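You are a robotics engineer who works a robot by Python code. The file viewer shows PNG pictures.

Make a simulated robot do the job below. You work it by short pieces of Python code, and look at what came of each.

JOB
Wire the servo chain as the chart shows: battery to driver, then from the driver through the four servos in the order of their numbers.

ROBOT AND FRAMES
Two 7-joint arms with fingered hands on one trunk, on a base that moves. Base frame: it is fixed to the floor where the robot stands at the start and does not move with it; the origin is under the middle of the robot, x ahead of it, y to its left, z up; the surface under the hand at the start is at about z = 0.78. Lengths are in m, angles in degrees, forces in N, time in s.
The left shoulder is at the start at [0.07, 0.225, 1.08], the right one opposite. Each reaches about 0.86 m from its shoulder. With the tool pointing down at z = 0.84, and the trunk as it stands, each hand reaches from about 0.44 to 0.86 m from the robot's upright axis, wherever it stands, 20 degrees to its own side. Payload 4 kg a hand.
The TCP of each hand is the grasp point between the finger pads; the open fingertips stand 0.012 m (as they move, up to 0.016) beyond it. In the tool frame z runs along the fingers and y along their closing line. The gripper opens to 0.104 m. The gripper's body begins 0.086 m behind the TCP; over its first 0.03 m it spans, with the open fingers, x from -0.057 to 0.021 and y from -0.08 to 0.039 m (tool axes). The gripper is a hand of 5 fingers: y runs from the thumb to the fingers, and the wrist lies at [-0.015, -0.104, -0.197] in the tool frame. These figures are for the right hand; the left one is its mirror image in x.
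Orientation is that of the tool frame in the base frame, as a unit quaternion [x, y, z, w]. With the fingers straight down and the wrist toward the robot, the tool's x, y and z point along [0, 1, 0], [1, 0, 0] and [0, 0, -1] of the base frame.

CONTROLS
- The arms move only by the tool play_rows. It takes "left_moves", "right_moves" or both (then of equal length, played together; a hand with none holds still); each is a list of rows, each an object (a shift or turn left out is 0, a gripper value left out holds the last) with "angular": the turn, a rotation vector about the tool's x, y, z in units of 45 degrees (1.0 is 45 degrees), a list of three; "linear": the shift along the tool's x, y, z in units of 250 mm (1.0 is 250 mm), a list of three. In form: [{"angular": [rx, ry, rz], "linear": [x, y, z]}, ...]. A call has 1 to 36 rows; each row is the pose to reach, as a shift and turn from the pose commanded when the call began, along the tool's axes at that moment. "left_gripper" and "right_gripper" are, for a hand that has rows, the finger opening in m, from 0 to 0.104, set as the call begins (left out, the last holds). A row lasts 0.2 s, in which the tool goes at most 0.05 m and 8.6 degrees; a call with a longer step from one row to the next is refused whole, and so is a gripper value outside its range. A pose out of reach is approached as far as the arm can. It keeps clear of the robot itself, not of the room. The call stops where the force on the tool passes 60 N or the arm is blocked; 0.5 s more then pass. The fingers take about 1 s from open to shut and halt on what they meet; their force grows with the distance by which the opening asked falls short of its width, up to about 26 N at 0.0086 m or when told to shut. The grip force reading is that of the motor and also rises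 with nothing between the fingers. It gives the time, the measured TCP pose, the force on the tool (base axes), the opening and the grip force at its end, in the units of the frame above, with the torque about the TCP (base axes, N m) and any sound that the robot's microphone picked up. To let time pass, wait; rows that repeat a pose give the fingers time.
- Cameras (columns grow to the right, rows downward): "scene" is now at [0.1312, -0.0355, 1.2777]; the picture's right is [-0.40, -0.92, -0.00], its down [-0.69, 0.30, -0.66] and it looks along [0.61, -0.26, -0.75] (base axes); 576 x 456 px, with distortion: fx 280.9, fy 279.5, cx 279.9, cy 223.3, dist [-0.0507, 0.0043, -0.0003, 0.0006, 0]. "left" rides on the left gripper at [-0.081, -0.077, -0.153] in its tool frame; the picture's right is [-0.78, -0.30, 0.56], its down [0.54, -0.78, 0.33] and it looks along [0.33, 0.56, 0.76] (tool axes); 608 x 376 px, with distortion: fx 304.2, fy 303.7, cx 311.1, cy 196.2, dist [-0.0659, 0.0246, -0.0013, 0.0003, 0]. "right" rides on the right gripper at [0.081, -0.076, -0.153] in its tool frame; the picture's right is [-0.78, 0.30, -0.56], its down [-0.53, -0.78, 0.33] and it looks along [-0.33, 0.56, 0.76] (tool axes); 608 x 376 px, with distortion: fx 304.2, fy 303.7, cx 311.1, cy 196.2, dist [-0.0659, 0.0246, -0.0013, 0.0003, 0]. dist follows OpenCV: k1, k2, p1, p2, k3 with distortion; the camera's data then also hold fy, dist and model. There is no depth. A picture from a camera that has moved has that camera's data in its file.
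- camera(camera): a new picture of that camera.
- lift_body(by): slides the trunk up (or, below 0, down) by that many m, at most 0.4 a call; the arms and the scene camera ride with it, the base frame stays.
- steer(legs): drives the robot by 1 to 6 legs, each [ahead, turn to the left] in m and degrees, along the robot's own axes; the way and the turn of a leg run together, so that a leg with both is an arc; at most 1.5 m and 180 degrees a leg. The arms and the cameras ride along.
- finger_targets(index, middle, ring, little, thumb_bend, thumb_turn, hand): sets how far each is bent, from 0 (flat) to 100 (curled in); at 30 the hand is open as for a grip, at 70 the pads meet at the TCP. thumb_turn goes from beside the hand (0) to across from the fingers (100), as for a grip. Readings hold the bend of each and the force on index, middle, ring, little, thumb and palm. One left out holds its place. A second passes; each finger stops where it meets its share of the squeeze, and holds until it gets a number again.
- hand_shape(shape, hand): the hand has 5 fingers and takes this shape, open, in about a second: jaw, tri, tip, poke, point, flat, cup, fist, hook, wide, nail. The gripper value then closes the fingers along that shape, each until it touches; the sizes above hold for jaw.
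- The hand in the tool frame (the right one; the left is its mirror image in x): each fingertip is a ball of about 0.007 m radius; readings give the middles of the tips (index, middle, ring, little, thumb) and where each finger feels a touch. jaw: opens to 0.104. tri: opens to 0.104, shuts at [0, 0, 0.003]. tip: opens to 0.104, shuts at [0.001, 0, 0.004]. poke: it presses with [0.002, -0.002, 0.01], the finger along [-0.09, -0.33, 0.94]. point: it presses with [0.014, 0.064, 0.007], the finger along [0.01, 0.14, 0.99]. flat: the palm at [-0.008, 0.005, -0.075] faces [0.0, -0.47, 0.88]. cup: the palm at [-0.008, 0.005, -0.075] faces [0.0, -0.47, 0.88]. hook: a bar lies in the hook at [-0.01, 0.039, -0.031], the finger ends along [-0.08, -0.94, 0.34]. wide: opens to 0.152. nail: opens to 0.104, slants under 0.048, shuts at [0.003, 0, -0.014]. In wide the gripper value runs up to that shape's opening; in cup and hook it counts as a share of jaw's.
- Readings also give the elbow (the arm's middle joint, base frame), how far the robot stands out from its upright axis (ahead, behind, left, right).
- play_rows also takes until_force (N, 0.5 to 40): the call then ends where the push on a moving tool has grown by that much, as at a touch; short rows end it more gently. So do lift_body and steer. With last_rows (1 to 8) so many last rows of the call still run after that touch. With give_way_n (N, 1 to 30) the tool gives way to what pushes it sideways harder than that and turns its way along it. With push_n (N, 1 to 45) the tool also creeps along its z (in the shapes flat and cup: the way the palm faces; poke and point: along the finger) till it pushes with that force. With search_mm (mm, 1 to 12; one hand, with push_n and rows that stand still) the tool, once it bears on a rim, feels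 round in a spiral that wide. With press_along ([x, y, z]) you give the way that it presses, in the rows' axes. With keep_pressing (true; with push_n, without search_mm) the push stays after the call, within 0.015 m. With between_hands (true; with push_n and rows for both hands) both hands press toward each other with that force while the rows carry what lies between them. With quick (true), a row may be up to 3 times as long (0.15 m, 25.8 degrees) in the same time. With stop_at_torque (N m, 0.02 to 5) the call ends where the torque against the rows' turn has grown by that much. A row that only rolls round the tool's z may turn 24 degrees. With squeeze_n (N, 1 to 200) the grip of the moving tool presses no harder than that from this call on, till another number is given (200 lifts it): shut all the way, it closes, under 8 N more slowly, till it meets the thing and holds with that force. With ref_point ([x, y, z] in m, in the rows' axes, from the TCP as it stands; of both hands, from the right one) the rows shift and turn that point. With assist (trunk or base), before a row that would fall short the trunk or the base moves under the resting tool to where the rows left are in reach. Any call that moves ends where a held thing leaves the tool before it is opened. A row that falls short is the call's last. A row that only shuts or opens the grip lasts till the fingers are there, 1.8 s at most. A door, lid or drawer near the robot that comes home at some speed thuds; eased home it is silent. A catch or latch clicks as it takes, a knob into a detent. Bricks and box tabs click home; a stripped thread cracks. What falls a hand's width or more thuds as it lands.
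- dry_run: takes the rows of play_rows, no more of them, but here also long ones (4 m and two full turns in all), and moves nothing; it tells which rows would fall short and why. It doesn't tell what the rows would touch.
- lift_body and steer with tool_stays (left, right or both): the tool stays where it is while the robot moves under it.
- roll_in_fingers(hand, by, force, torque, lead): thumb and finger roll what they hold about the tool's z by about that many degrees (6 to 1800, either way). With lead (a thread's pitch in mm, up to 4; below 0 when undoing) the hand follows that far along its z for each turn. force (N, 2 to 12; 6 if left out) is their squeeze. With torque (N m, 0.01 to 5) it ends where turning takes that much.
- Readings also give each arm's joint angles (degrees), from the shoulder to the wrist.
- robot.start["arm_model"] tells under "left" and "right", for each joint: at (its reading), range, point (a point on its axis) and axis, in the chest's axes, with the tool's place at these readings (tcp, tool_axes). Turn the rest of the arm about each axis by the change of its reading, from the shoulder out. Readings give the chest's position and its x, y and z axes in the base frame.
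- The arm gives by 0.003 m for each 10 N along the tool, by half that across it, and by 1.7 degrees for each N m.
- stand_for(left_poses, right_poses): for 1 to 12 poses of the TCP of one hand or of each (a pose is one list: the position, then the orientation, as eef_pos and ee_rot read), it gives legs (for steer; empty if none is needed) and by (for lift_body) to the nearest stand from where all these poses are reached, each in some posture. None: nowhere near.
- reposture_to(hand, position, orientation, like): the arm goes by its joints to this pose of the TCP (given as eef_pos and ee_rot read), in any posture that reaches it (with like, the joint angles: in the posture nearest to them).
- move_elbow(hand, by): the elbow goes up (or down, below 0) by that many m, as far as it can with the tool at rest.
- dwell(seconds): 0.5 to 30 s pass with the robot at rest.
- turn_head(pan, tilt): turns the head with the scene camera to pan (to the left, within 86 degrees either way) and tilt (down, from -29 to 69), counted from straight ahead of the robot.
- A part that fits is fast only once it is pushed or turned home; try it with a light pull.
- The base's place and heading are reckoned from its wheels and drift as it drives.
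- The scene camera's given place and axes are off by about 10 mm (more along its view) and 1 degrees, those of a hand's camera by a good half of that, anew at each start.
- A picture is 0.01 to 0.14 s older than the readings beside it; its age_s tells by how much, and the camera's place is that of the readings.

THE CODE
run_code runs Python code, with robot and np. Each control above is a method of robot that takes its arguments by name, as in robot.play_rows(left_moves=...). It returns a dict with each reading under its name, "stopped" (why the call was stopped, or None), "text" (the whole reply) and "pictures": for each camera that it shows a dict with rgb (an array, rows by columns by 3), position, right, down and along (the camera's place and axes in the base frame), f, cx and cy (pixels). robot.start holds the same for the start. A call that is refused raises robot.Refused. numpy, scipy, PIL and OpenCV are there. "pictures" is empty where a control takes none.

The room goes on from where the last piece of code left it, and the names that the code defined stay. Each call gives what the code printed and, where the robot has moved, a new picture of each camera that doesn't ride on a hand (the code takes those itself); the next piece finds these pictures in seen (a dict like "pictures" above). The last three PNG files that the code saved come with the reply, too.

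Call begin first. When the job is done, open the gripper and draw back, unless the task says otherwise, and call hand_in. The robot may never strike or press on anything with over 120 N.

Request:
begin()

```text
The code runs in /workdir/runs/start0.
time_s: 0.0
left_eef_pos: [0.6106, -0.0038, 1.0291]
left_ee_rot: [0.706, 0.708, 0.0, 0.0]
left_ft_force: [0.0, 0.5, -0.1]
left_torque: [0.0, -0.01, 0.01]
left_grip_width: 0.1036
left_grip_force: 0.1
left_shape: jaw
left_bend: [30.0, 30.0, 30.0, 30.0, 30.0, 97.0]
left_finger forces: [0.0, 0.0, 0.1, 0.0, 0.0, 0.1]
left_fingertips: [[-0.0059, 0.0577, 0.0035], [0.0103, 0.0591, 0.004], [0.028, 0.0599, 0.0008], [0.0431, 0.0566, -0.0189], [-0.0001, -0.0596, 0.0022]]
left_joint angles: [83.9, 6.9, -53.6, 82.6, 41.5, -106.1, 54.1]
left_elbow: [0.3982, 0.252, 1.0594]
right_eef_pos: [0.3637, -0.4491, 1.1401]
right_ee_rot: [0.708, 0.707, 0.0, 0.0]
right_ft_force: [0.1, -0.2, -0.1]
right_torque: [0.02, -0.02, 0.0]
right_grip_width: 0.1039
right_grip_force: 0.0
right_shape: jaw
right_bend: [30.0, 30.0, 30.0, 30.0, 30.0, 97.0]
right_finger forces: [0.0, 0.1, 0.0, 0.0, 0.1, 0.1]
right_fingertips: [[0.0063, 0.0578, 0.0025], [-0.0116, 0.0591, 0.0034], [-0.0278, 0.0592, 0.0008], [-0.0436, 0.0574, -0.0188], [0.0003, -0.0593, 0.0024]]
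right_joint angles: [47.6, 101.1, -2.4, 110.5, 103.1, -93.9, 19.7]
right_elbow: [0.0368, -0.5495, 1.1381]
trunk travel left (down, up): [-0.575, 0.365]
robot x, y, heading: [-0.0011, 0.0, 0.1]
stands out: [0.687, 0.27, 0.323, 0.618]
chest position: [0.0006, -0.0002, 1.0801]
chest axes: [[1.0, 0.0, -0.0002], [0.0, 1.0, 0.0002], [0.0002, -0.0002, 1.0]]
head pan, tilt: [-23.5, 48.6]
at 0 s; pictures: scene
```

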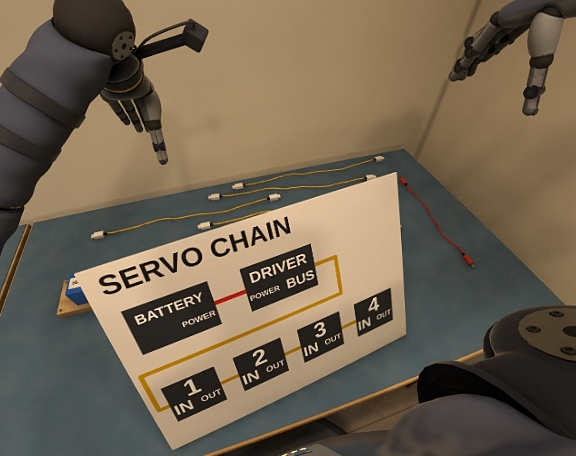

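```python
import numpy as np, cv2, json
from PIL import Image
print(robot.start.keys())
print({k:v for k,v in robot.start.items() if k not in ('pictures','text')})
def save(p,name,scale=2):
    im=Image.fromarray(p['rgb']); im=im.resize((int(im.width*scale),int(im.height*scale)),Image.LANCZOS); im.save(name)
for c in ['scene','left','right']:
    r=robot.camera(camera=c)
    p=r['pictures'][c]
    print(c,{k:v for k,v in p.items() if k!='rgb'})
    save(p,c+'.png')
```

```text
dict_keys(['stopped', 'text', 'time_s', 'left_eef_pos', 'left_ee_rot', 'left_ft_force', 'left_torque', 'left_grip_width', 'left_grip_force', 'left_shape', 'left_bend', 'left_finger forces', 'left_fingertips', 'left_joint angles', 'left_elbow', 'right_eef_pos', 'right_ee_rot', 'right_ft_force', 'right_torque', 'right_grip_width', 'right_grip_force', 'right_shape', 'right_bend', 'right_finger forces', 'right_fingertips', 'right_joint angles', 'right_elbow', 'trunk travel left (down, up)', 'robot x, y, heading', 'stands out', 'chest position', 'chest axes', 'head pan, tilt', 'pictures', 'arm_model'])
{'stopped': None, 'time_s': 0.0, 'left_eef_pos': [0.6106, -0.0038, 1.0291], 'left_ee_rot': [0.706, 0.708, 0.0, 0.0], 'left_ft_force': [0.0, 0.5, -0.1], 'left_torque': [0.0, -0.01, 0.01], 'left_grip_width': 0.1036, 'left_grip_force': 0.1, 'left_shape': 'jaw', 'left_bend': [30.0, 30.0, 30.0, 30.0, 30.0, 97.0], 'left_finger forces': [0.0, 0.0, 0.1, 0.0, 0.0, 0.1], 'left_fingertips': [[-0.0059, 0.0577, 0.0035], [0.0103, 0.0591, 0.004], [0.028, 0.0599, 0.0008], [0.0431, 0.0566, -0.0189], [-0.0001, -0.0596, 0.0022]], 'left_joint angles': [83.9, 6.9, -53.6, 82.6, 41.5, -106.1, 54.1], 'left_elbow': [0.3982, 0.252, 1.0594], 'right_eef_pos': [0.3637, -0.4491, 1.1401], 'right_ee_rot': [0.708, 0.707, 0.0, 0.0], 'right_ft_force':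 [0.1, -0.2, -0.1], 'right_torque': [0.02, -0.02, 0.0], 'right_grip_width': 0.1039, 'right_grip_force': 0.0, 'right_shape': 'jaw', 'right_bend': [30.0, 30.0, 30.0, 30.0, 30.0, 97.0], 'right_finger forces': [0.0, 0.1, 0.0, 0.0, 0.1, 0.1], 'right_fingertips': [[0.0063, 0.0578, 0.0025], [-0.0116, 0.0591, 0.0034], [-0.0278, 0.0592, 0.0008], [-0.0436, 0.0574, -0.0188], [0.0003, -0.0593, 0.0024]], 'right_joint angles': [47.6, 101.1, -2.4, 110.5, 103.1, -93.9, 19.7], 'right_elbow': [0.0368, -0.5495, 1.1381], 'trunk travel left (down, up)': [-0.575, 0.365], 'robot x, y, heading': [-0.0011, 0.0, 0.1], 'stands out': [0.687, 0.27, 0.323, 0.618], 'chest position': [0.0006, -0.0002, 1.0801], 'chest axes': [[1.0, 0.0, -0.0002], [0.0, 1.0, 0.0002], [0.0002, -0.0002, 1.0]], 'head pan, tilt': [-23.5, 48.6], 'arm_model': {'left': {'at': [83.89, 6.88, -53.63, 82.63, 41.48, -106.13, 54.07], 'range': [[-66.0, 170.0], [-23.0, 147.0], [-147.0, 147.0], [2.0, 144.0], [-164.0, 164.0], [-115.0, 115.0], [-172.0, 172.0]], 'point': [[0.0698, 0.1552, 0.0], [0.0698, 0.2252, 0.0], [0.1676, 0.2371, -0.0104], [0.3988, 0.2488, -0.0232], [0.4461, 0.1761, 0.0289], [0.5061, 0.0122, 0.1472], [0.5391, 0.0122, 0.1032]], 'axis': [[0.0, -1.0, 0.0002], [0.1064, 0.0002, 0.9943], [-0.9872, -0.1198, 0.1056], [-0.015, -0.5889, -0.808], [-0.2843, 0.7773, -0.5613], [-0.6461, -0.5878, -0.4868], [-0.6014, -0.0005, 0.7989]], 'slides': [False, False, False, False, False, False, False], 'tcp': [0.6104, -0.0027, -0.0501], 'tool_axes': [[-0.0013, 1.0, -0.0003], [1.0, 0.0013, -0.0005], [-0.0005, -0.0003, -1.0]]}, 'right': {'at': [47.6, 101.05, -2.44, 110.49, 103.12, -93.89, 19.71], 'range': [[-66.0, 170.0], [-23.0, 147.0], [-147.0, 147.0], [2.0, 144.0], [-164.0, 164.0], [-115.0, 115.0], [-172.0, 172.0]], 'point': [[0.0698, -0.1548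, 0.0001], [0.0698, -0.2248, 0.0001], [0.0558, -0.322, 0.0129], [0.0372, -0.5488, 0.057], [0.1099, -0.5339, 0.1259], [0.2594, -0.4631, 0.2565], [0.2925, -0.4631, 0.2125]], 'axis': [[0.0, -1.0, 0.0002], [-0.6742, -0.0001, -0.7385], [-0.1416, -0.9814, 0.1294], [-0.6955, 0.1917, 0.6925], [0.7095, 0.336, 0.6195], [0.2688, -0.9416, 0.2028], [0.6019, -0.0002, -0.7986]], 'slides': [False, False, False, False, False, False, False], 'tcp': [0.3639, -0.4481, 0.0592], 'tool_axes': [[0.0005, 1.0, 0.0001], [1.0, -0.0005, 0.0001], [0.0001, 0.0001, -1.0]]}}}
scene {'position': array([ 0.1312, -0.0355,  1.2777]), 'right': array([-3.984e-01, -9.172e-01, -1.000e-04]), 'down': array([-0.6876,  0.2987, -0.6618]), 'along': array([ 0.607 , -0.2635, -0.7497]), 'f': 280.9, 'cx': 279.9, 'cy': 223.3, 'fy': 279.5, 'dist': array([-0.0507,  0.0043, -0.0003,  0.0006,  0.    ]), 'model': 'radial', 'age_s': 0.033}
left {'position': array([ 0.5349, -0.0844,  1.1829]), 'right': array([-0.2956, -0.7763, -0.5567]), 'down': array([-0.7775,  0.5342, -0.332 ]), 'along': array([ 0.5551,  0.3348, -0.7614]), 'f': 304.2, 'cx': 311.1, 'cy': 196.2, 'fy': 303.7, 'dist': array([-0.0659,  0.0246, -0.0013,  0.0003,  0.    ]), 'model': 'radial', 'age_s': 0.036}
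right {'position': array([ 0.2888, -0.3674,  1.2922]), 'right': array([ 0.2968, -0.7759,  0.5568]), 'down': array([-0.7754, -0.5361, -0.3336]), 'along': array([ 0.5573, -0.3327, -0.7607]), 'f': 304.2, 'cx': 311.1, 'cy': 196.2, 'fy': 303.7, 'dist': array([-0.0659,  0.0246, -0.0013,  0.0003,  0.    ]), 'model': 'radial', 'age_s': 0.045}
at 0 s; pictures: scene.png, left.png, right.png
```

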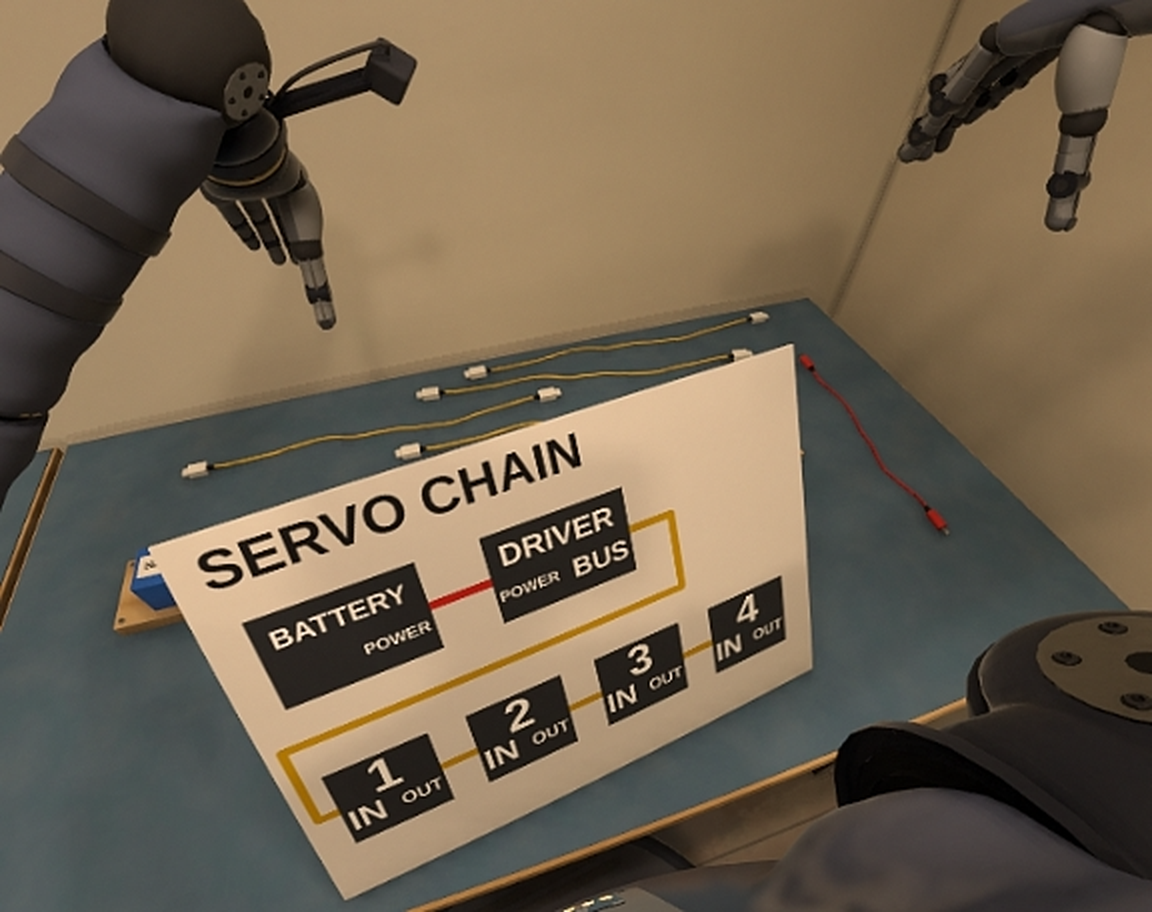

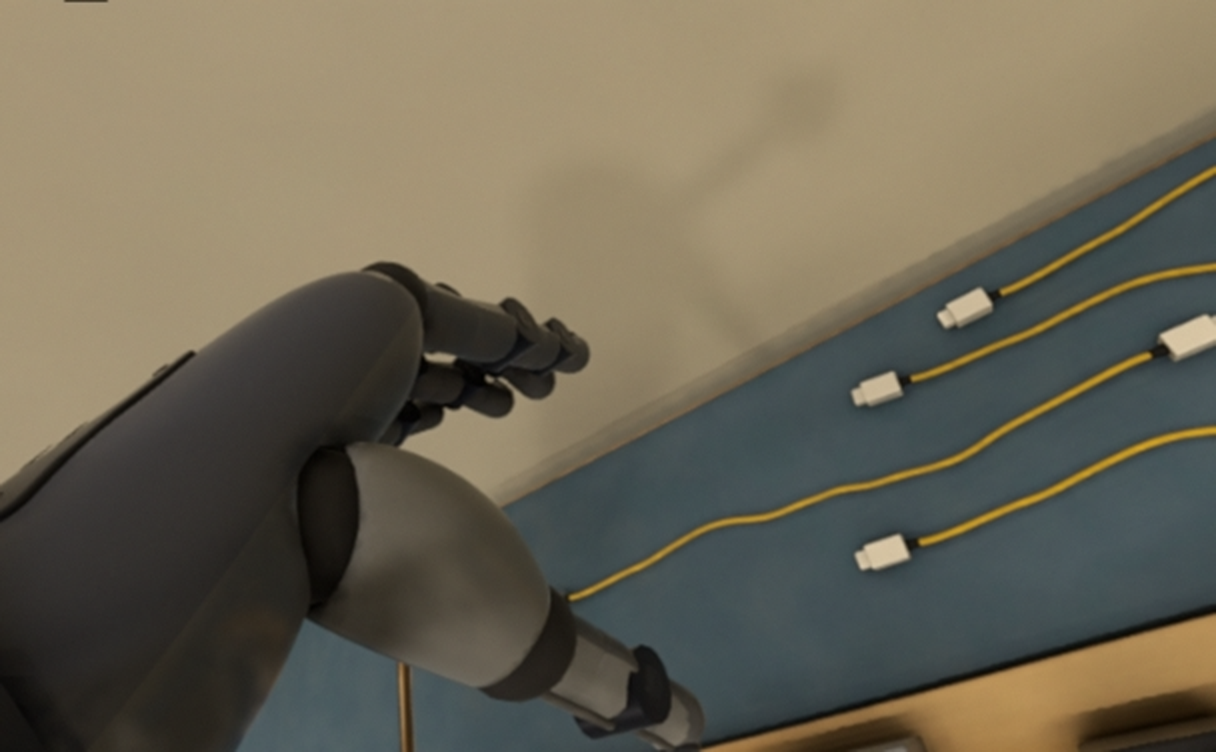

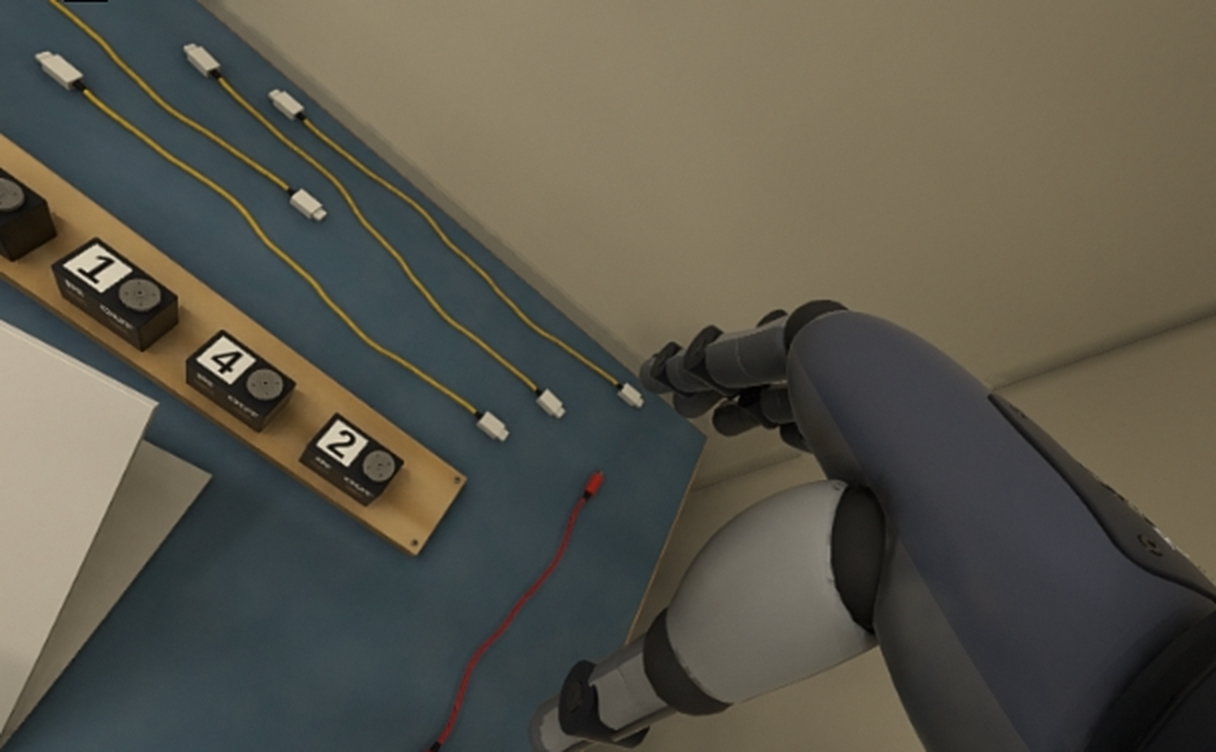

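```python
from scipy.spatial.transform import Rotation as Rot
def Kd(p):
    K=np.array([[p['f'],0,p['cx']],[0,p['fy'],p['cy']],[0,0,1.]]); return K,np.array(p['dist'],float)
def Rcam(p):
    R=np.array([p['right'],p['down'],p['along']],float).T
    U,S,Vt=np.linalg.svd(R); return U@Vt
def ray(p,uv):
    K,d=Kd(p)
    n=cv2.undistortPointsIter(np.array([[uv]],float),K,d,None,None,(cv2.TERM_CRITERIA_COUNT|cv2.TERM_CRITERIA_EPS,50,1e-9))[0,0]
    v=Rcam(p)@np.array([n[0],n[1],1.]); return np.array(p['position'],float),v/np.linalg.norm(v)
def onz(p,uv,z):
    o,v=ray(p,uv); return o+v*(z-o[2])/v[2]
def proj(p,X):
    K,d=Kd(p); X=np.atleast_2d(np.array(X,float))
    Xc=(X-np.array(p['position']))@Rcam(p)
    uv,_=cv2.projectPoints(Xc,np.zeros(3),np.zeros(3),K,d); return uv[:,0,:]
def tri(obs):
    A=np.zeros((3,3));b=np.zeros(3)
    rs=[ray(p,uv) for p,uv in obs]
    for o,v in rs:
        M=np.eye(3)-np.outer(v,v);A+=M;b+=M@o
    X=np.linalg.solve(A,b)
    return X,[float(np.linalg.norm(np.cross(X-o,v))) for o,v in rs]
np.set_printoptions(precision=4,suppress=True,linewidth=160)
P0={c:robot.camera(camera=c)['pictures'][c] for c in ['scene','left','right']}
S,L,R_=P0['scene'],P0['left'],P0['right']
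h=lambda *a:(a[0]/2,a[1]/2)
print('plug',tri([(S,h(476,372)),(L,h(966,308)),(R_,h(286,103))]))
print('plug',tri([(S,h(428,393)),(L,h(877,389)),(R_,h(202,59))]))
print('plug',tri([(S,h(409,451)),(L,h(883,552)),(R_,h(60,70))]))
print('plug',tri([(S,h(758,317)),(R_,h(630,394))]))
print('red',tri([(S,h(807,361)),(R_,h(594,485))]))
print('chart top right',tri([(S,h(793,345)),(R_,h(157,404))]))
for n,uv in dict(bl=(345,898),br=(812,670),tabcornerfar=(806,298),tabfarleft=(65,447),tabfront=(420,908),tabfront2=(965,700),red2=(937,520),boardL=(114,630),plugL=(195,469)).items():
    print(n,onz(S,h(*uv),0.78))
for n,uv in dict(chartback=(211,474),b1=(416,556),b2=(467,478)).items():
    print(n,onz(R_,h(*uv),0.78))
for n,uv in dict(s1=(118,280),s4=(243,370),s2=(358,452)).items():
    print(n,onz(R_,h(*uv),0.83))
```

```text
plug (array([ 0.728 , -0.1599,  0.7666]), [0.00872638769624433, 0.005217205013198752, 0.005543477561815067])
plug (array([ 0.7119, -0.086 ,  0.7665]), [0.009121914566637503, 0.005242011774059937, 0.00454707768826926])
plug (array([ 0.6142, -0.0372,  0.7706]), [0.009153402975059309, 0.006148352055581304, 0.003270298141815564])
plug (array([ 0.6811, -0.6114,  0.7584]), [0.0028325307188246554, 0.0028325307188247864])
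red (array([ 0.5581, -0.6069,  0.7621]), [0.00024878023961460023, 0.0002487802396145598])
chart top right (array([ 0.3538, -0.31  ,  1.0322]), [0.0011732205511876454, 0.0011732205511878076])
bl [0.2022 0.0996 0.78  ]
br [ 0.202  -0.3095  0.78  ]
tabcornerfar [ 0.667  -0.6893  0.78  ]
tabfarleft [0.7762 0.3489 0.78  ]
tabfront [0.1764 0.0517 0.78  ]
tabfront2 [ 0.1244 -0.4149  0.78  ]
red2 [ 0.2741 -0.5419  0.78  ]
boardL [0.4889 0.2687 0.78  ]
plugL [0.6716 0.194  0.78  ]
chartback [ 0.3932 -0.3107  0.78  ]
b1 [ 0.4085 -0.4719  0.78  ]
b2 [ 0.4887 -0.4803  0.78  ]
s1 [ 0.4657 -0.1956  0.83  ]
s4 [ 0.455 -0.291  0.83 ]
s2 [ 0.4443 -0.3873  0.83  ]
at 0 s; pictures: none, as the robot has not moved
```

```python
r=robot.lift_body(by=0.3)
print(r['text'])
r=robot.turn_head(pan=-10,tilt=55)
P1={c:robot.camera(camera=c)['pictures'][c] for c in ['scene','left','right']}
for c in P1: save(P1[c],c+'.png')
```

```text
time_s: 4.3
left_eef_pos: [0.6104, -0.0038, 1.3282]
left_ee_rot: [0.706, 0.708, 0.0, -0.001]
left_ft_force: [0.1, -0.4, -0.2]
left_torque: [0.0, -0.01, -0.02]
left_grip_width: 0.1036
left_grip_force: 0.0
left_shape: jaw
left_bend: [30.0, 30.0, 30.0, 30.0, 30.0, 97.0]
left_finger forces: [0.0, 0.0, 0.0, 0.1, 0.0, 0.0]
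left_fingertips: [[-0.0059, 0.0577, 0.0035], [0.0103, 0.0591, 0.004], [0.028, 0.0599, 0.0008], [0.0431, 0.0566, -0.0189], [-0.0001, -0.0596, 0.0022]]
left_joint angles: [84.1, 6.7, -53.4, 82.4, 41.5, -106.4, 53.9]
left_elbow: [0.4, 0.2463, 1.3577]
right_eef_pos: [0.3647, -0.4493, 1.4381]
right_ee_rot: [0.708, 0.707, 0.001, -0.001]
right_ft_force: [0.4, 0.0, 0.0]
right_torque: [0.06, -0.05, 0.01]
right_grip_width: 0.1039
right_grip_force: 0.1
right_shape: jaw
right_bend: [30.0, 30.0, 30.0, 30.0, 30.0, 97.0]
right_finger forces: [0.0, 0.0, 0.0, 0.0, 0.1, 0.0]
right_fingertips: [[0.0063, 0.0578, 0.0025], [-0.0116, 0.0591, 0.0034], [-0.0278, 0.0592, 0.0008], [-0.0436, 0.0574, -0.0188], [0.0003, -0.0593, 0.0024]]
right_joint angles: [45.8, 101.3, -0.7, 110.0, 103.4, -93.9, 19.6]
right_elbow: [0.0365, -0.5488, 1.4362]
trunk travel left (down, up): [-0.875, 0.065]
robot x, y, heading: [-0.0011, 0.0, 0.1]
stands out: [0.687, 0.27, 0.322, 0.618]
chest position: [0.0002, 0.0001, 1.377]
chest axes: [[1.0, 0.0, -0.0004], [0.0, 1.0, 0.0003], [0.0004, -0.0003, 1.0]]
head pan, tilt: [-23.5, 48.6]
at 6 s; pictures: scene, scene.png, left.png, right.png
```

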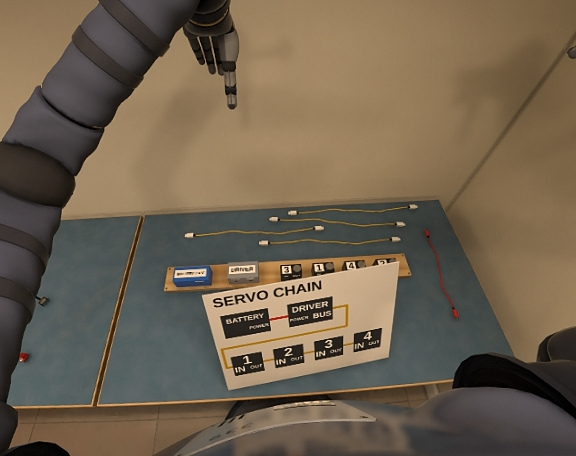

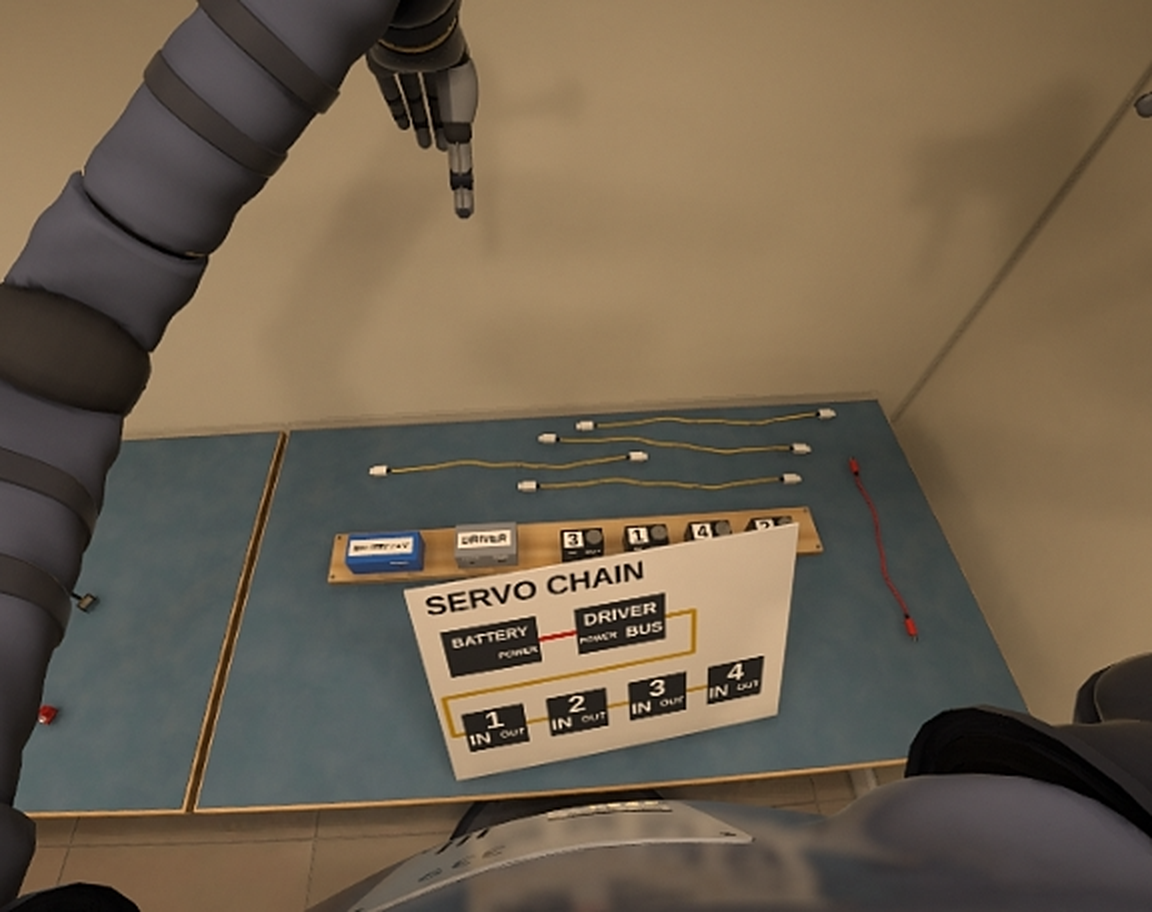

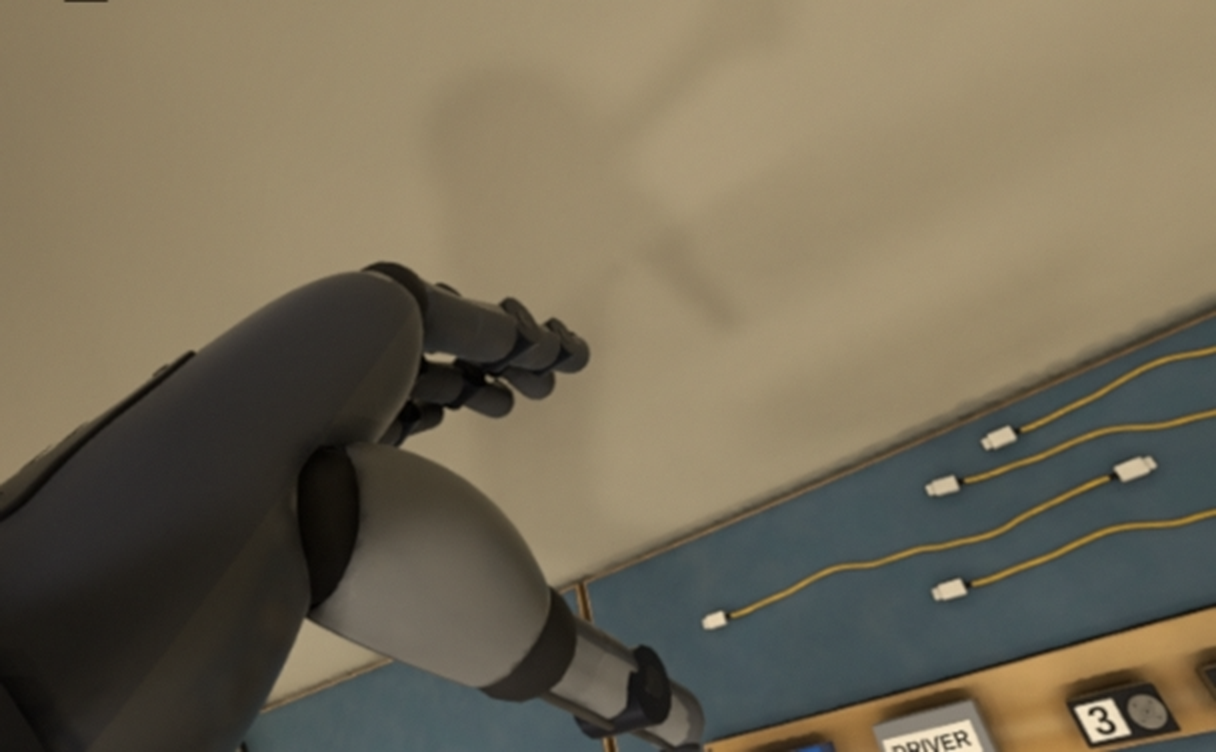

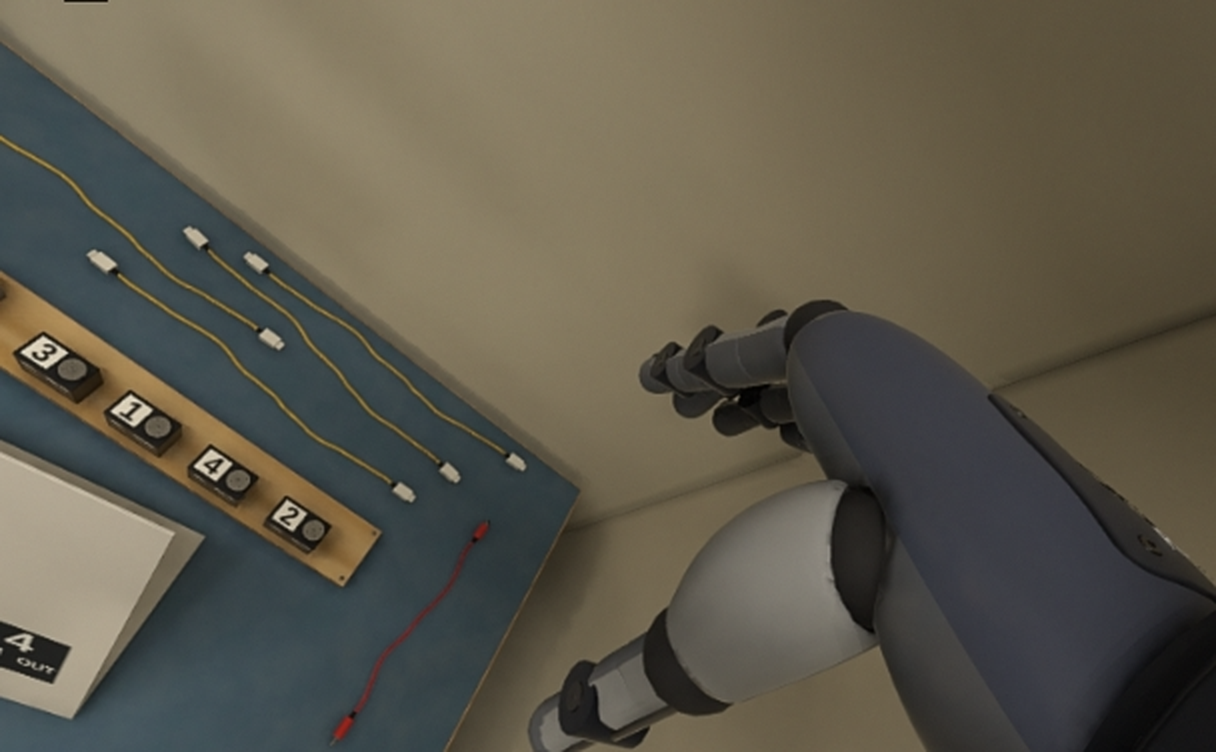

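```python
def crop(p,box,name,scale=6,gamma=1.0):
    a=p['rgb'] if isinstance(p,dict) else p
    if gamma!=1.0: a=(255*(a/255.)**gamma).astype(np.uint8)
    im=Image.fromarray(a).crop(box); im=im.resize((int(im.width*scale),int(im.height*scale)),Image.BICUBIC); im.save(name)
crop(P1['scene'],(155,240,315,305),'a.png',8,0.7)
crop(P0['right'],(0,70,240,290),'b.png',5,0.6)
```

```text
at 6 s; pictures: a.png, b.png
```

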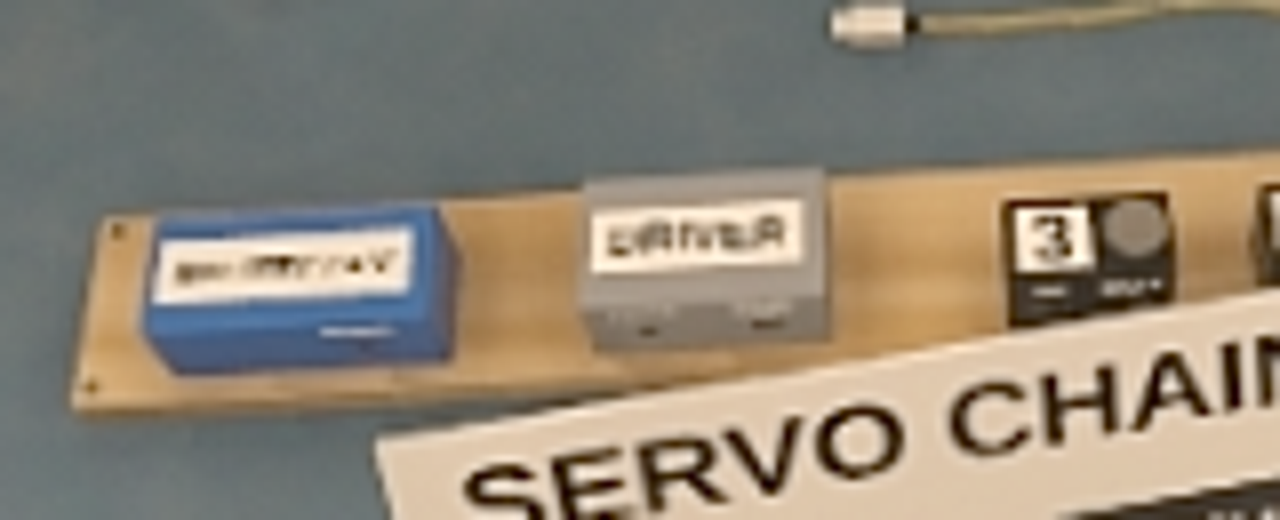

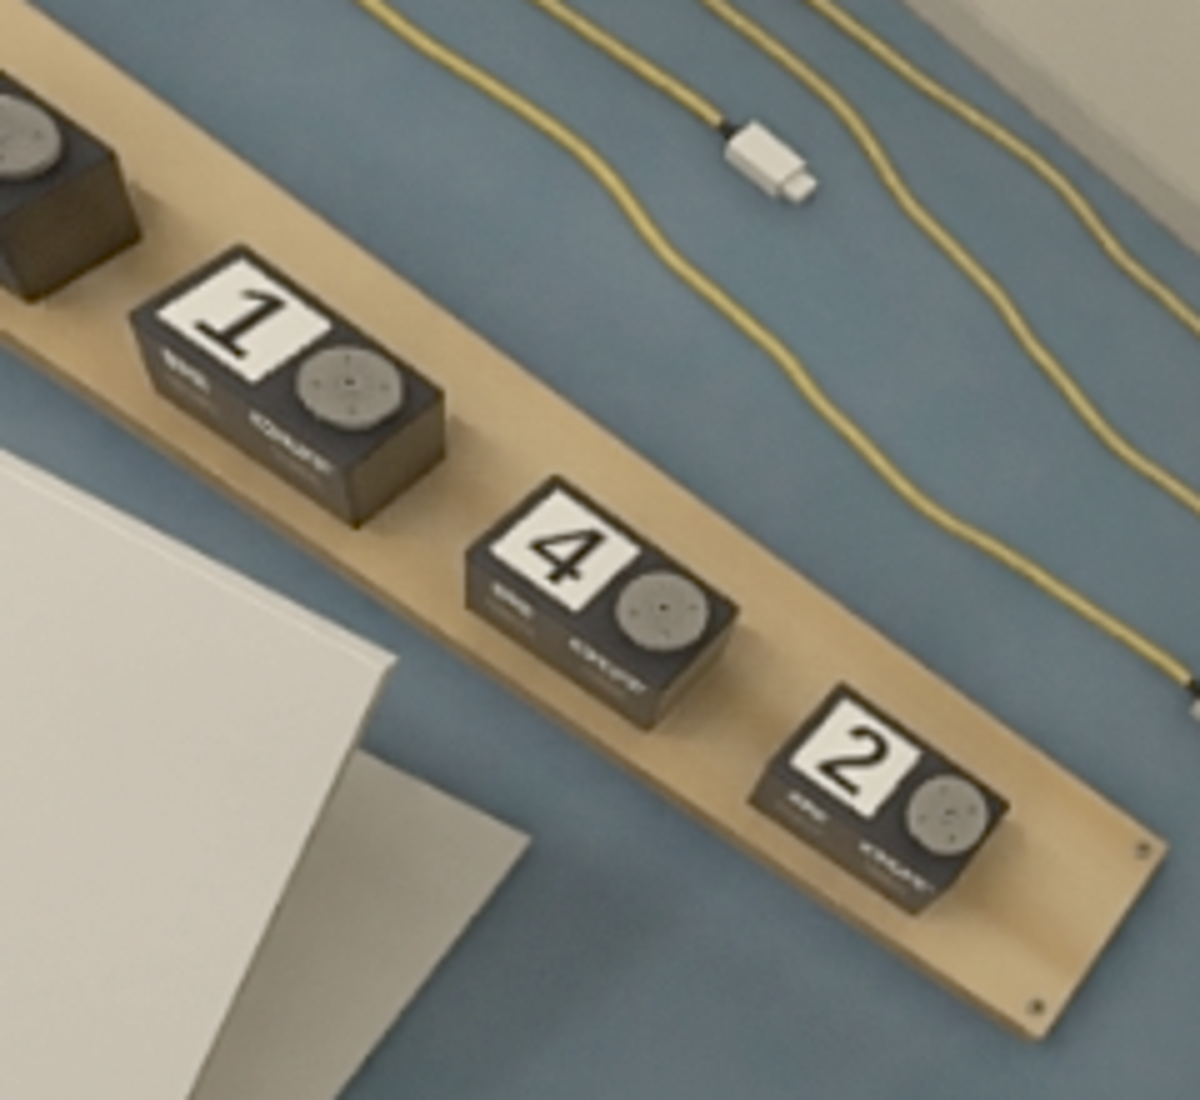

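```python
S1,L1,R1=P1['scene'],P1['left'],P1['right']
print('chart TR',tri([(S,h(793,345)),(R_,h(157,404)),(S1,h(798,522)),(R1,h(174,532))]))
print('chart TR(scene only)',tri([(S,h(793,345)),(S1,h(798,522))]))
print('chart TR(right only)',tri([(R_,h(157,404)),(R1,h(174,532))]))
print('chart TL',tri([(S,h(149,546)),(S1,h(404,589))]))
print('chart BL',tri([(S,h(345,898)),(S1,h(457,780))]))
print('chart BR',tri([(S,h(812,670)),(S1,h(779,714)),(R1,h(73,719))]))
print('chart backR',tri([(R_,h(211,474)),(R1,h(205,537))]))
print('board FR',tri([(R_,h(416,556)),(R1,h(343,586)),(S1,h(823,551))]))
print('board BR',tri([(R_,h(467,478)),(R1,h(381,533)),(S1,h(807,506))]))
print('board FL',tri([(S,h(114,630)),(S1,h(328,582))]))
print('table far R',tri([(S,h(806,298)),(S1,h(877,400)),(R_,h(706,437)),(R1,h(579,491))]))
for n,uv in dict(farL=(290,431),nearL=(195,808),nearR=(905,762),farR=(877,400),right=(1027,712),clip=(87,602),redthing=(47,715)).items():
    print(n,onz(S1,h(*uv),0.77))
import inspect
print([m for m in dir(robot) if not m.startswith('_')])
```

```text
chart TR (array([ 0.3538, -0.3103,  1.0331]), [0.0015564187940738116, 0.0010368830928027528, 0.0013614104762065616, 0.0005665228614321667])
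chart TR(scene only) (array([ 0.3568, -0.3146,  1.0278]), [0.0005577543264063014, 0.0005577543264061751])
chart TR(right only) (array([ 0.3525, -0.3112,  1.041 ]), [0.0002495709165021302, 0.0002495709165019818])
chart TL (array([0.3553, 0.1037, 1.0275]), [0.0005749534961444524, 0.0005749534961445135])
chart BL (array([0.2015, 0.1012, 0.776 ]), [0.00137107387610892, 0.0013710738761087795])
chart BR (array([ 0.2012, -0.3132,  0.7788]), [0.0029405461585987128, 0.002583695081896946, 0.002213876099850516])
chart backR (array([ 0.3861, -0.315 ,  0.8157]), [0.00040115989010093165, 0.00040115989010093984])
board FR (array([ 0.4082, -0.4716,  0.7788]), [0.0007558567855263624, 0.0011919293545858208, 0.0008033083926835265])
board BR (array([ 0.4857, -0.4794,  0.781 ]), [0.00248478456581487, 0.0030562005934762883, 0.001390939790171942])
board FL (array([0.4888, 0.2697, 0.7792]), [0.0008342518364769845, 0.0008342518364770879])
table far R (array([ 0.6922, -0.7251,  0.7557]), [0.003416235392947431, 0.002367842281424917, 0.005810696993243981, 0.00403797773581026])
farL [0.7934 0.3583 0.77  ]
nearL [0.2185 0.4251 0.77  ]
nearR [ 0.1172 -0.4569  0.77  ]
farR [ 0.6795 -0.7107  0.77  ]
right [ 0.138  -0.6521  0.77  ]
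clip [0.5178 0.6374 0.77  ]
redthing [0.3587 0.6489 0.77  ]
['Refused', 'start']
at 6 s; pictures: none, as the robot has not moved
```

```python
ST={'r':r}
def upd(r):
    if r is not None and 'left_eef_pos' in r: ST['r']=r
    return r
def pose(hand,r=None):
    r=r or ST['r']
    return np.array(r[hand+'_eef_pos'],float),Rot.from_quat(r[hand+'_ee_rot']).as_matrix()
RD=np.array([[0,1,0],[1,0,0],[0,0,-1.]]).T
def Rz(a): return Rot.from_euler('z',a,degrees=True).as_matrix()
def Ry(a): return Rot.from_euler('y',a,degrees=True).as_matrix()
def Rx(a): return Rot.from_euler('x',a,degrees=True).as_matrix()
def mkrows(p0,R0,wps,step=0.03,astep=6.0):
    rows=[];pp,RR=p0,R0
    for p,R in wps:
        p=np.array(p,float); R=RR if R is None else R
        rv=Rot.from_matrix(RR.T@R).as_rotvec()
        n=max(1,int(np.ceil(max(np.linalg.norm(p-pp)/step,np.degrees(np.linalg.norm(rv))/astep)-1e-9)))
        for i in range(1,n+1):
            t=i/n; q=pp+(p-pp)*t; Q=RR@Rot.from_rotvec(rv*t).as_matrix()
            rows.append((q,Q))
        pp,RR=p,R
    return rows
def rel(p0,R0,poses):
    return [{'linear':[float(v) for v in R0.T@(q-p0)/0.25],'angular':[float(v) for v in np.degrees(Rot.from_matrix(R0.T@Q).as_rotvec())/45]} for q,Q in poses]
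def brief(hand,r=None):
    r=r or ST['r']
    print(hand,'t',r['time_s'],'pos',r[hand+'_eef_pos'],'rot',r[hand+'_ee_rot'],'F',r[hand+'_ft_force'],'T',r[hand+'_torque'],'w',r[hand+'_grip_width'],'gf',r[hand+'_grip_force'],'ff',r[hand+'_finger forces'],'q',r[hand+'_joint angles'],'elb',r[hand+'_elbow'],'chest',r['chest position'][2],'stopped',r['stopped'])
def extra(r):
    keys=('time_s','left_','right_','trunk travel','robot x','stands out','chest ','head pan')
    out=[l for l in r['text'].split('\n') if not l.startswith(keys)]
    if out: print('>>',' | '.join(out))
def path(hand,wps,step=0.03,astep=6.0,grip=None,quiet=False,**kw):
    p0,R0=pose(hand)
    poses=mkrows(p0,R0,wps,step,astep)
    while poses:
        chunk,poses=poses[:36],poses[36:]
        args={hand+'_moves':rel(p0,R0,chunk)}
        if grip is not None: args[hand+'_gripper']=grip
        r=upd(robot.play_rows(**args,**kw)); extra(r)
        if r['stopped']: break
        p0,R0=chunk[-1]
    if not quiet: brief(hand)
    return r
def goto(hand,p,R=None,**kw): return path(hand,[(p,R)],**kw)
def dry(hand,wps,step=0.05,astep=8):
    p0,R0=pose(hand); poses=mkrows(p0,R0,wps,step,astep)
    if len(poses)>36: poses=[poses[int(i)] for i in np.linspace(0,len(poses)-1,36)]
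    r=robot.dry_run(**{hand+'_moves':rel(p0,R0,poses)}); print(r['text']); return r
PICS=[]
def snap(c,name=None,scale=2,gamma=1.0):
    r=robot.camera(camera=c); upd(r); p=r['pictures'][c]; p['cam']=c; p['r']={k:v for k,v in ST['r'].items() if k not in('pictures','text')}
    PICS.append(p); p['id']=len(PICS)-1
    if name: crop(p,(0,0,p['rgb'].shape[1],p['rgb'].shape[0]),name,scale,gamma)
    return p
AM=robot.start['arm_model']
def fk(hand,q,chest=None):
    m=AM[hand]; T=np.eye(4); pts=[]
    for i in range(7):
        a=np.array(m['axis'][i]);a=a/np.linalg.norm(a);pt=np.array(m['point'][i])
        pts.append((T@np.r_[pt,1])[:3])
        R=Rot.from_rotvec(a*np.radians(q[i]-m['at'][i])).as_matrix()
        M=np.eye(4);M[:3,:3]=R;M[:3,3]=pt-R@pt;T=T@M
    tcp=(T@np.r_[m['tcp'],1])[:3]; Rt=T[:3,:3]@np.array(m['tool_axes']).T
    if chest is None: 
        c=np.array(ST['r']['chest position']);A=np.array(ST['r']['chest axes']).T
    else: c,A=chest
    return c+A@tcp,A@Rt,np.array([c+A@x for x in pts])
for hd in('left','right'):
    print(fk(hd,ST['r'][hd+'_joint angles']),pose(hd))
rr=robot.camera(camera='left'); print(rr.keys())
dry('right',[([0.45,-0.5,1.15],Rz(60)@RD)])
dry('right',[([0.45,-0.5,1.0],Rz(90)@RD)])
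```

```text
(array([ 0.61  , -0.0026,  1.3301]), array([[-0.0016,  1.    , -0.0002],
       [ 1.    ,  0.0016,  0.0004],
       [ 0.0004, -0.0002, -1.    ]]), array([[0.0696, 0.1554, 1.3771],
       [0.0696, 0.2254, 1.3771],
       [0.1675, 0.237 , 1.3672],
       [0.3988, 0.248 , 1.3557],
       [0.446 , 0.1756, 1.4083],
       [0.5056, 0.0122, 1.5274],
       [0.5387, 0.0122, 1.4834]])) (array([ 0.6111, -0.003 ,  1.3301]), array([[-0.0028,  1.    , -0.0014],
       [ 1.    ,  0.0028,  0.0014],
       [ 0.0014, -0.0014, -1.    ]]))
(array([ 0.3641, -0.4482,  1.4388]), array([[-0.0006,  1.    , -0.0002],
       [ 1.    ,  0.0006, -0.0001],
       [-0.0001, -0.0002, -1.    ]]), array([[ 0.0696, -0.1546,  1.3772],
       [ 0.0696, -0.2246,  1.3771],
       [ 0.0557, -0.3217,  1.3907],
       [ 0.0374, -0.5482,  1.4364],
       [ 0.11  , -0.5336,  1.5054],
       [ 0.2597, -0.4633,  1.6361],
       [ 0.2928, -0.4633,  1.5921]])) (array([ 0.3643, -0.4493,  1.4385]), array([[ 0.0014,  1.    ,  0.    ],
       [ 1.    , -0.0014,  0.    ],
       [ 0.    ,  0.    , -1.    ]]))
dict_keys(['stopped', 'text', 'taken', 'pictures'])
every row is in reach
right fingertips at the last pose, as now bent (base frame): [[0.474, -0.446, 1.148], [0.489, -0.453, 1.147], [0.504, -0.462, 1.151], [0.516, -0.471, 1.169], [0.42, -0.55, 1.148]]
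every row is in reach
right fingertips at the last pose, as now bent (base frame): [[0.444, -0.441, 0.998], [0.461, -0.44, 0.997], [0.478, -0.44, 1.001], [0.493, -0.442, 1.02], [0.45, -0.558, 0.998]]
at 6 s; pictures: scene
```

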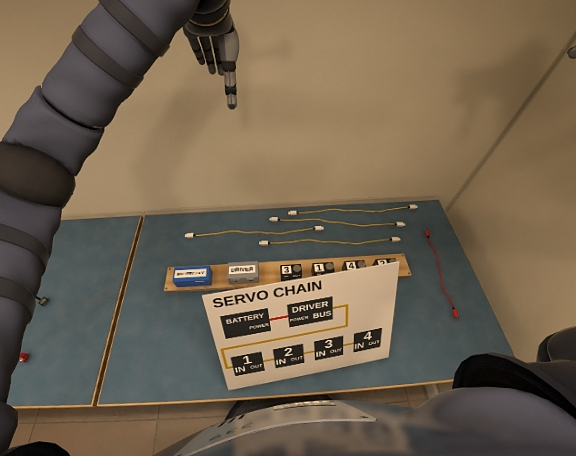

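```python
def bearing(p,uv):
    o,v=ray(p,uv); return o[:2],v[:2]/np.linalg.norm(v[:2])
A=np.zeros((2,2));b=np.zeros(2)
for p,uv in [(S,h(950,25)),(S,h(840,290)),(S1,h(1140,75)),(S1,h(905,405)),(R_,h(1200,320)),(R_,h(1010,383)),(R1,h(600,523))]:
    o,v=bearing(p,uv); print(o,v); M=np.eye(2)-np.outer(v,v);A+=M;b+=M@o
print(np.linalg.solve(A,b))
r=upd(robot.turn_head(pan=-65,tilt=50)); p=snap('scene','a.png')
r=upd(robot.turn_head(pan=50,tilt=50)); p2=snap('scene','b.png')
r=upd(robot.turn_head(pan=-10,tilt=55))
```

```text
[ 0.1312 -0.0355] [ 0.5925 -0.8056]
[ 0.1312 -0.0355] [ 0.5943 -0.8043]
[ 0.1297 -0.0144] [ 0.5912 -0.8066]
[ 0.1297 -0.0144] [ 0.5803 -0.8144]
[ 0.2888 -0.3674] [ 0.675  -0.7378]
[ 0.2888 -0.3674] [ 0.6764 -0.7366]
[ 0.2899 -0.3675] [ 0.6662 -0.7458]
[ 0.7477 -0.8713]
at 11 s; pictures: scene, a.png, b.png
```

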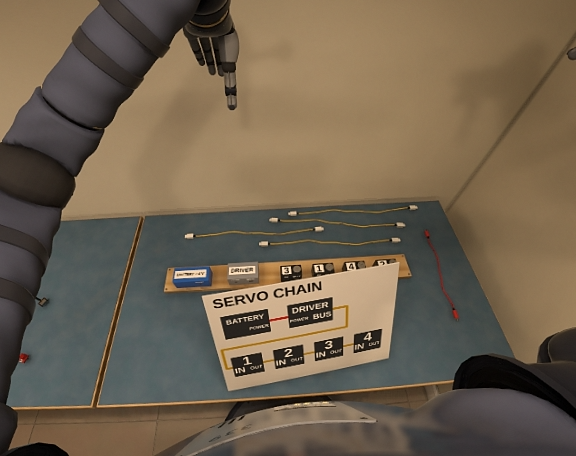

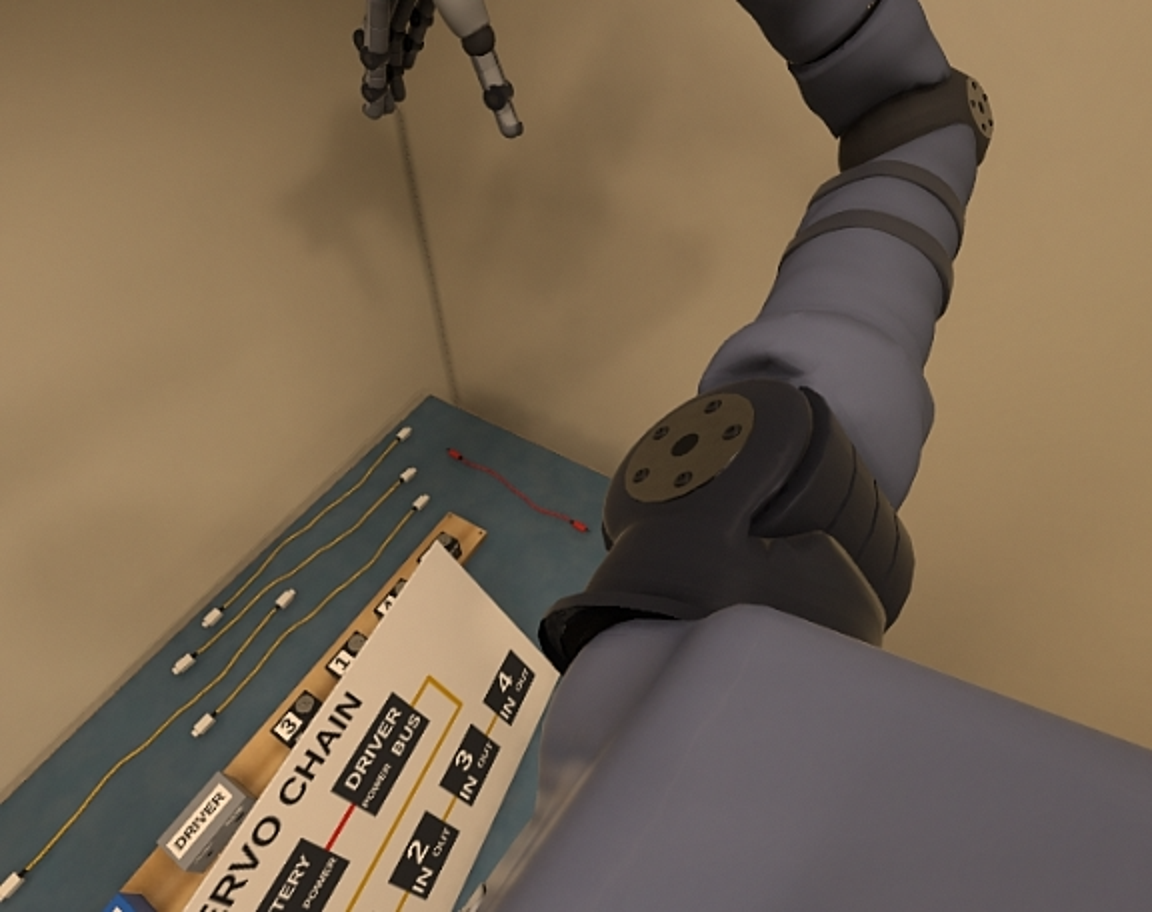

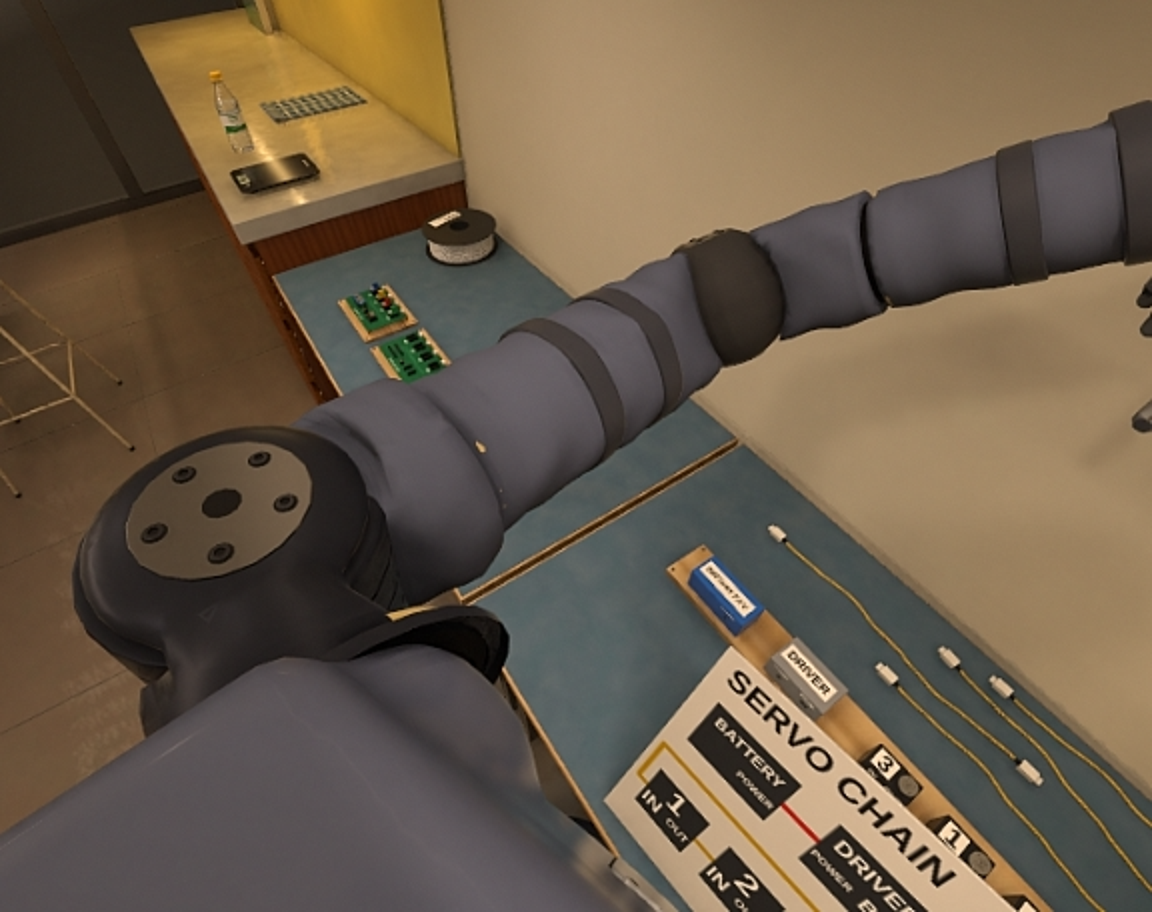

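```python
r=upd(robot.hand_shape(shape='tip',hand='right')); print(r['right_fingertips'],r['right_bend'],r['right_grip_width'])
goto('right',[0.42,-0.47,1.15],Rz(70)@RD,grip=0.03)
print(ST['r']['right_fingertips'],ST['r']['stands out'])
p=snap('right','a.png')
```

```text
[[0.0008, 0.0574, 0.0029], [-0.0094, -0.004, -0.0449], [-0.0257, -0.0073, -0.0521], [-0.0373, -0.0095, -0.0559], [0.0003, -0.0593, 0.0024]] [31.0, 92.0, 93.0, 92.0, 30.0, 97.0] 0.103
>> right joints allow a turn about the tool's z of: [160.0, -120.0]
right t 15.0 pos [0.422, -0.4692, 1.1493] rot [0.173, 0.985, 0.001, -0.003] F [-0.4, -0.9, -0.5] T [-0.02, 0.0, -0.04] w 0.0304 gf 0.1 ff [0.0, 0.0, 0.0, 0.0, 0.0, 0.0] q [57.4, 89.9, -63.3, 90.4, 126.1, -73.1, -76.8] elb [0.0931, -0.5544, 1.3803] chest 1.3805 stopped None
[[0.0003, 0.0215, 0.0044], [-0.0088, -0.0037, -0.0471], [-0.0251, -0.0078, -0.0559], [-0.0371, -0.0085, -0.0603], [0.0003, -0.0232, 0.0023]] [0.688, 0.27, 0.322, 0.629]
at 15 s; pictures: scene, a.png
```

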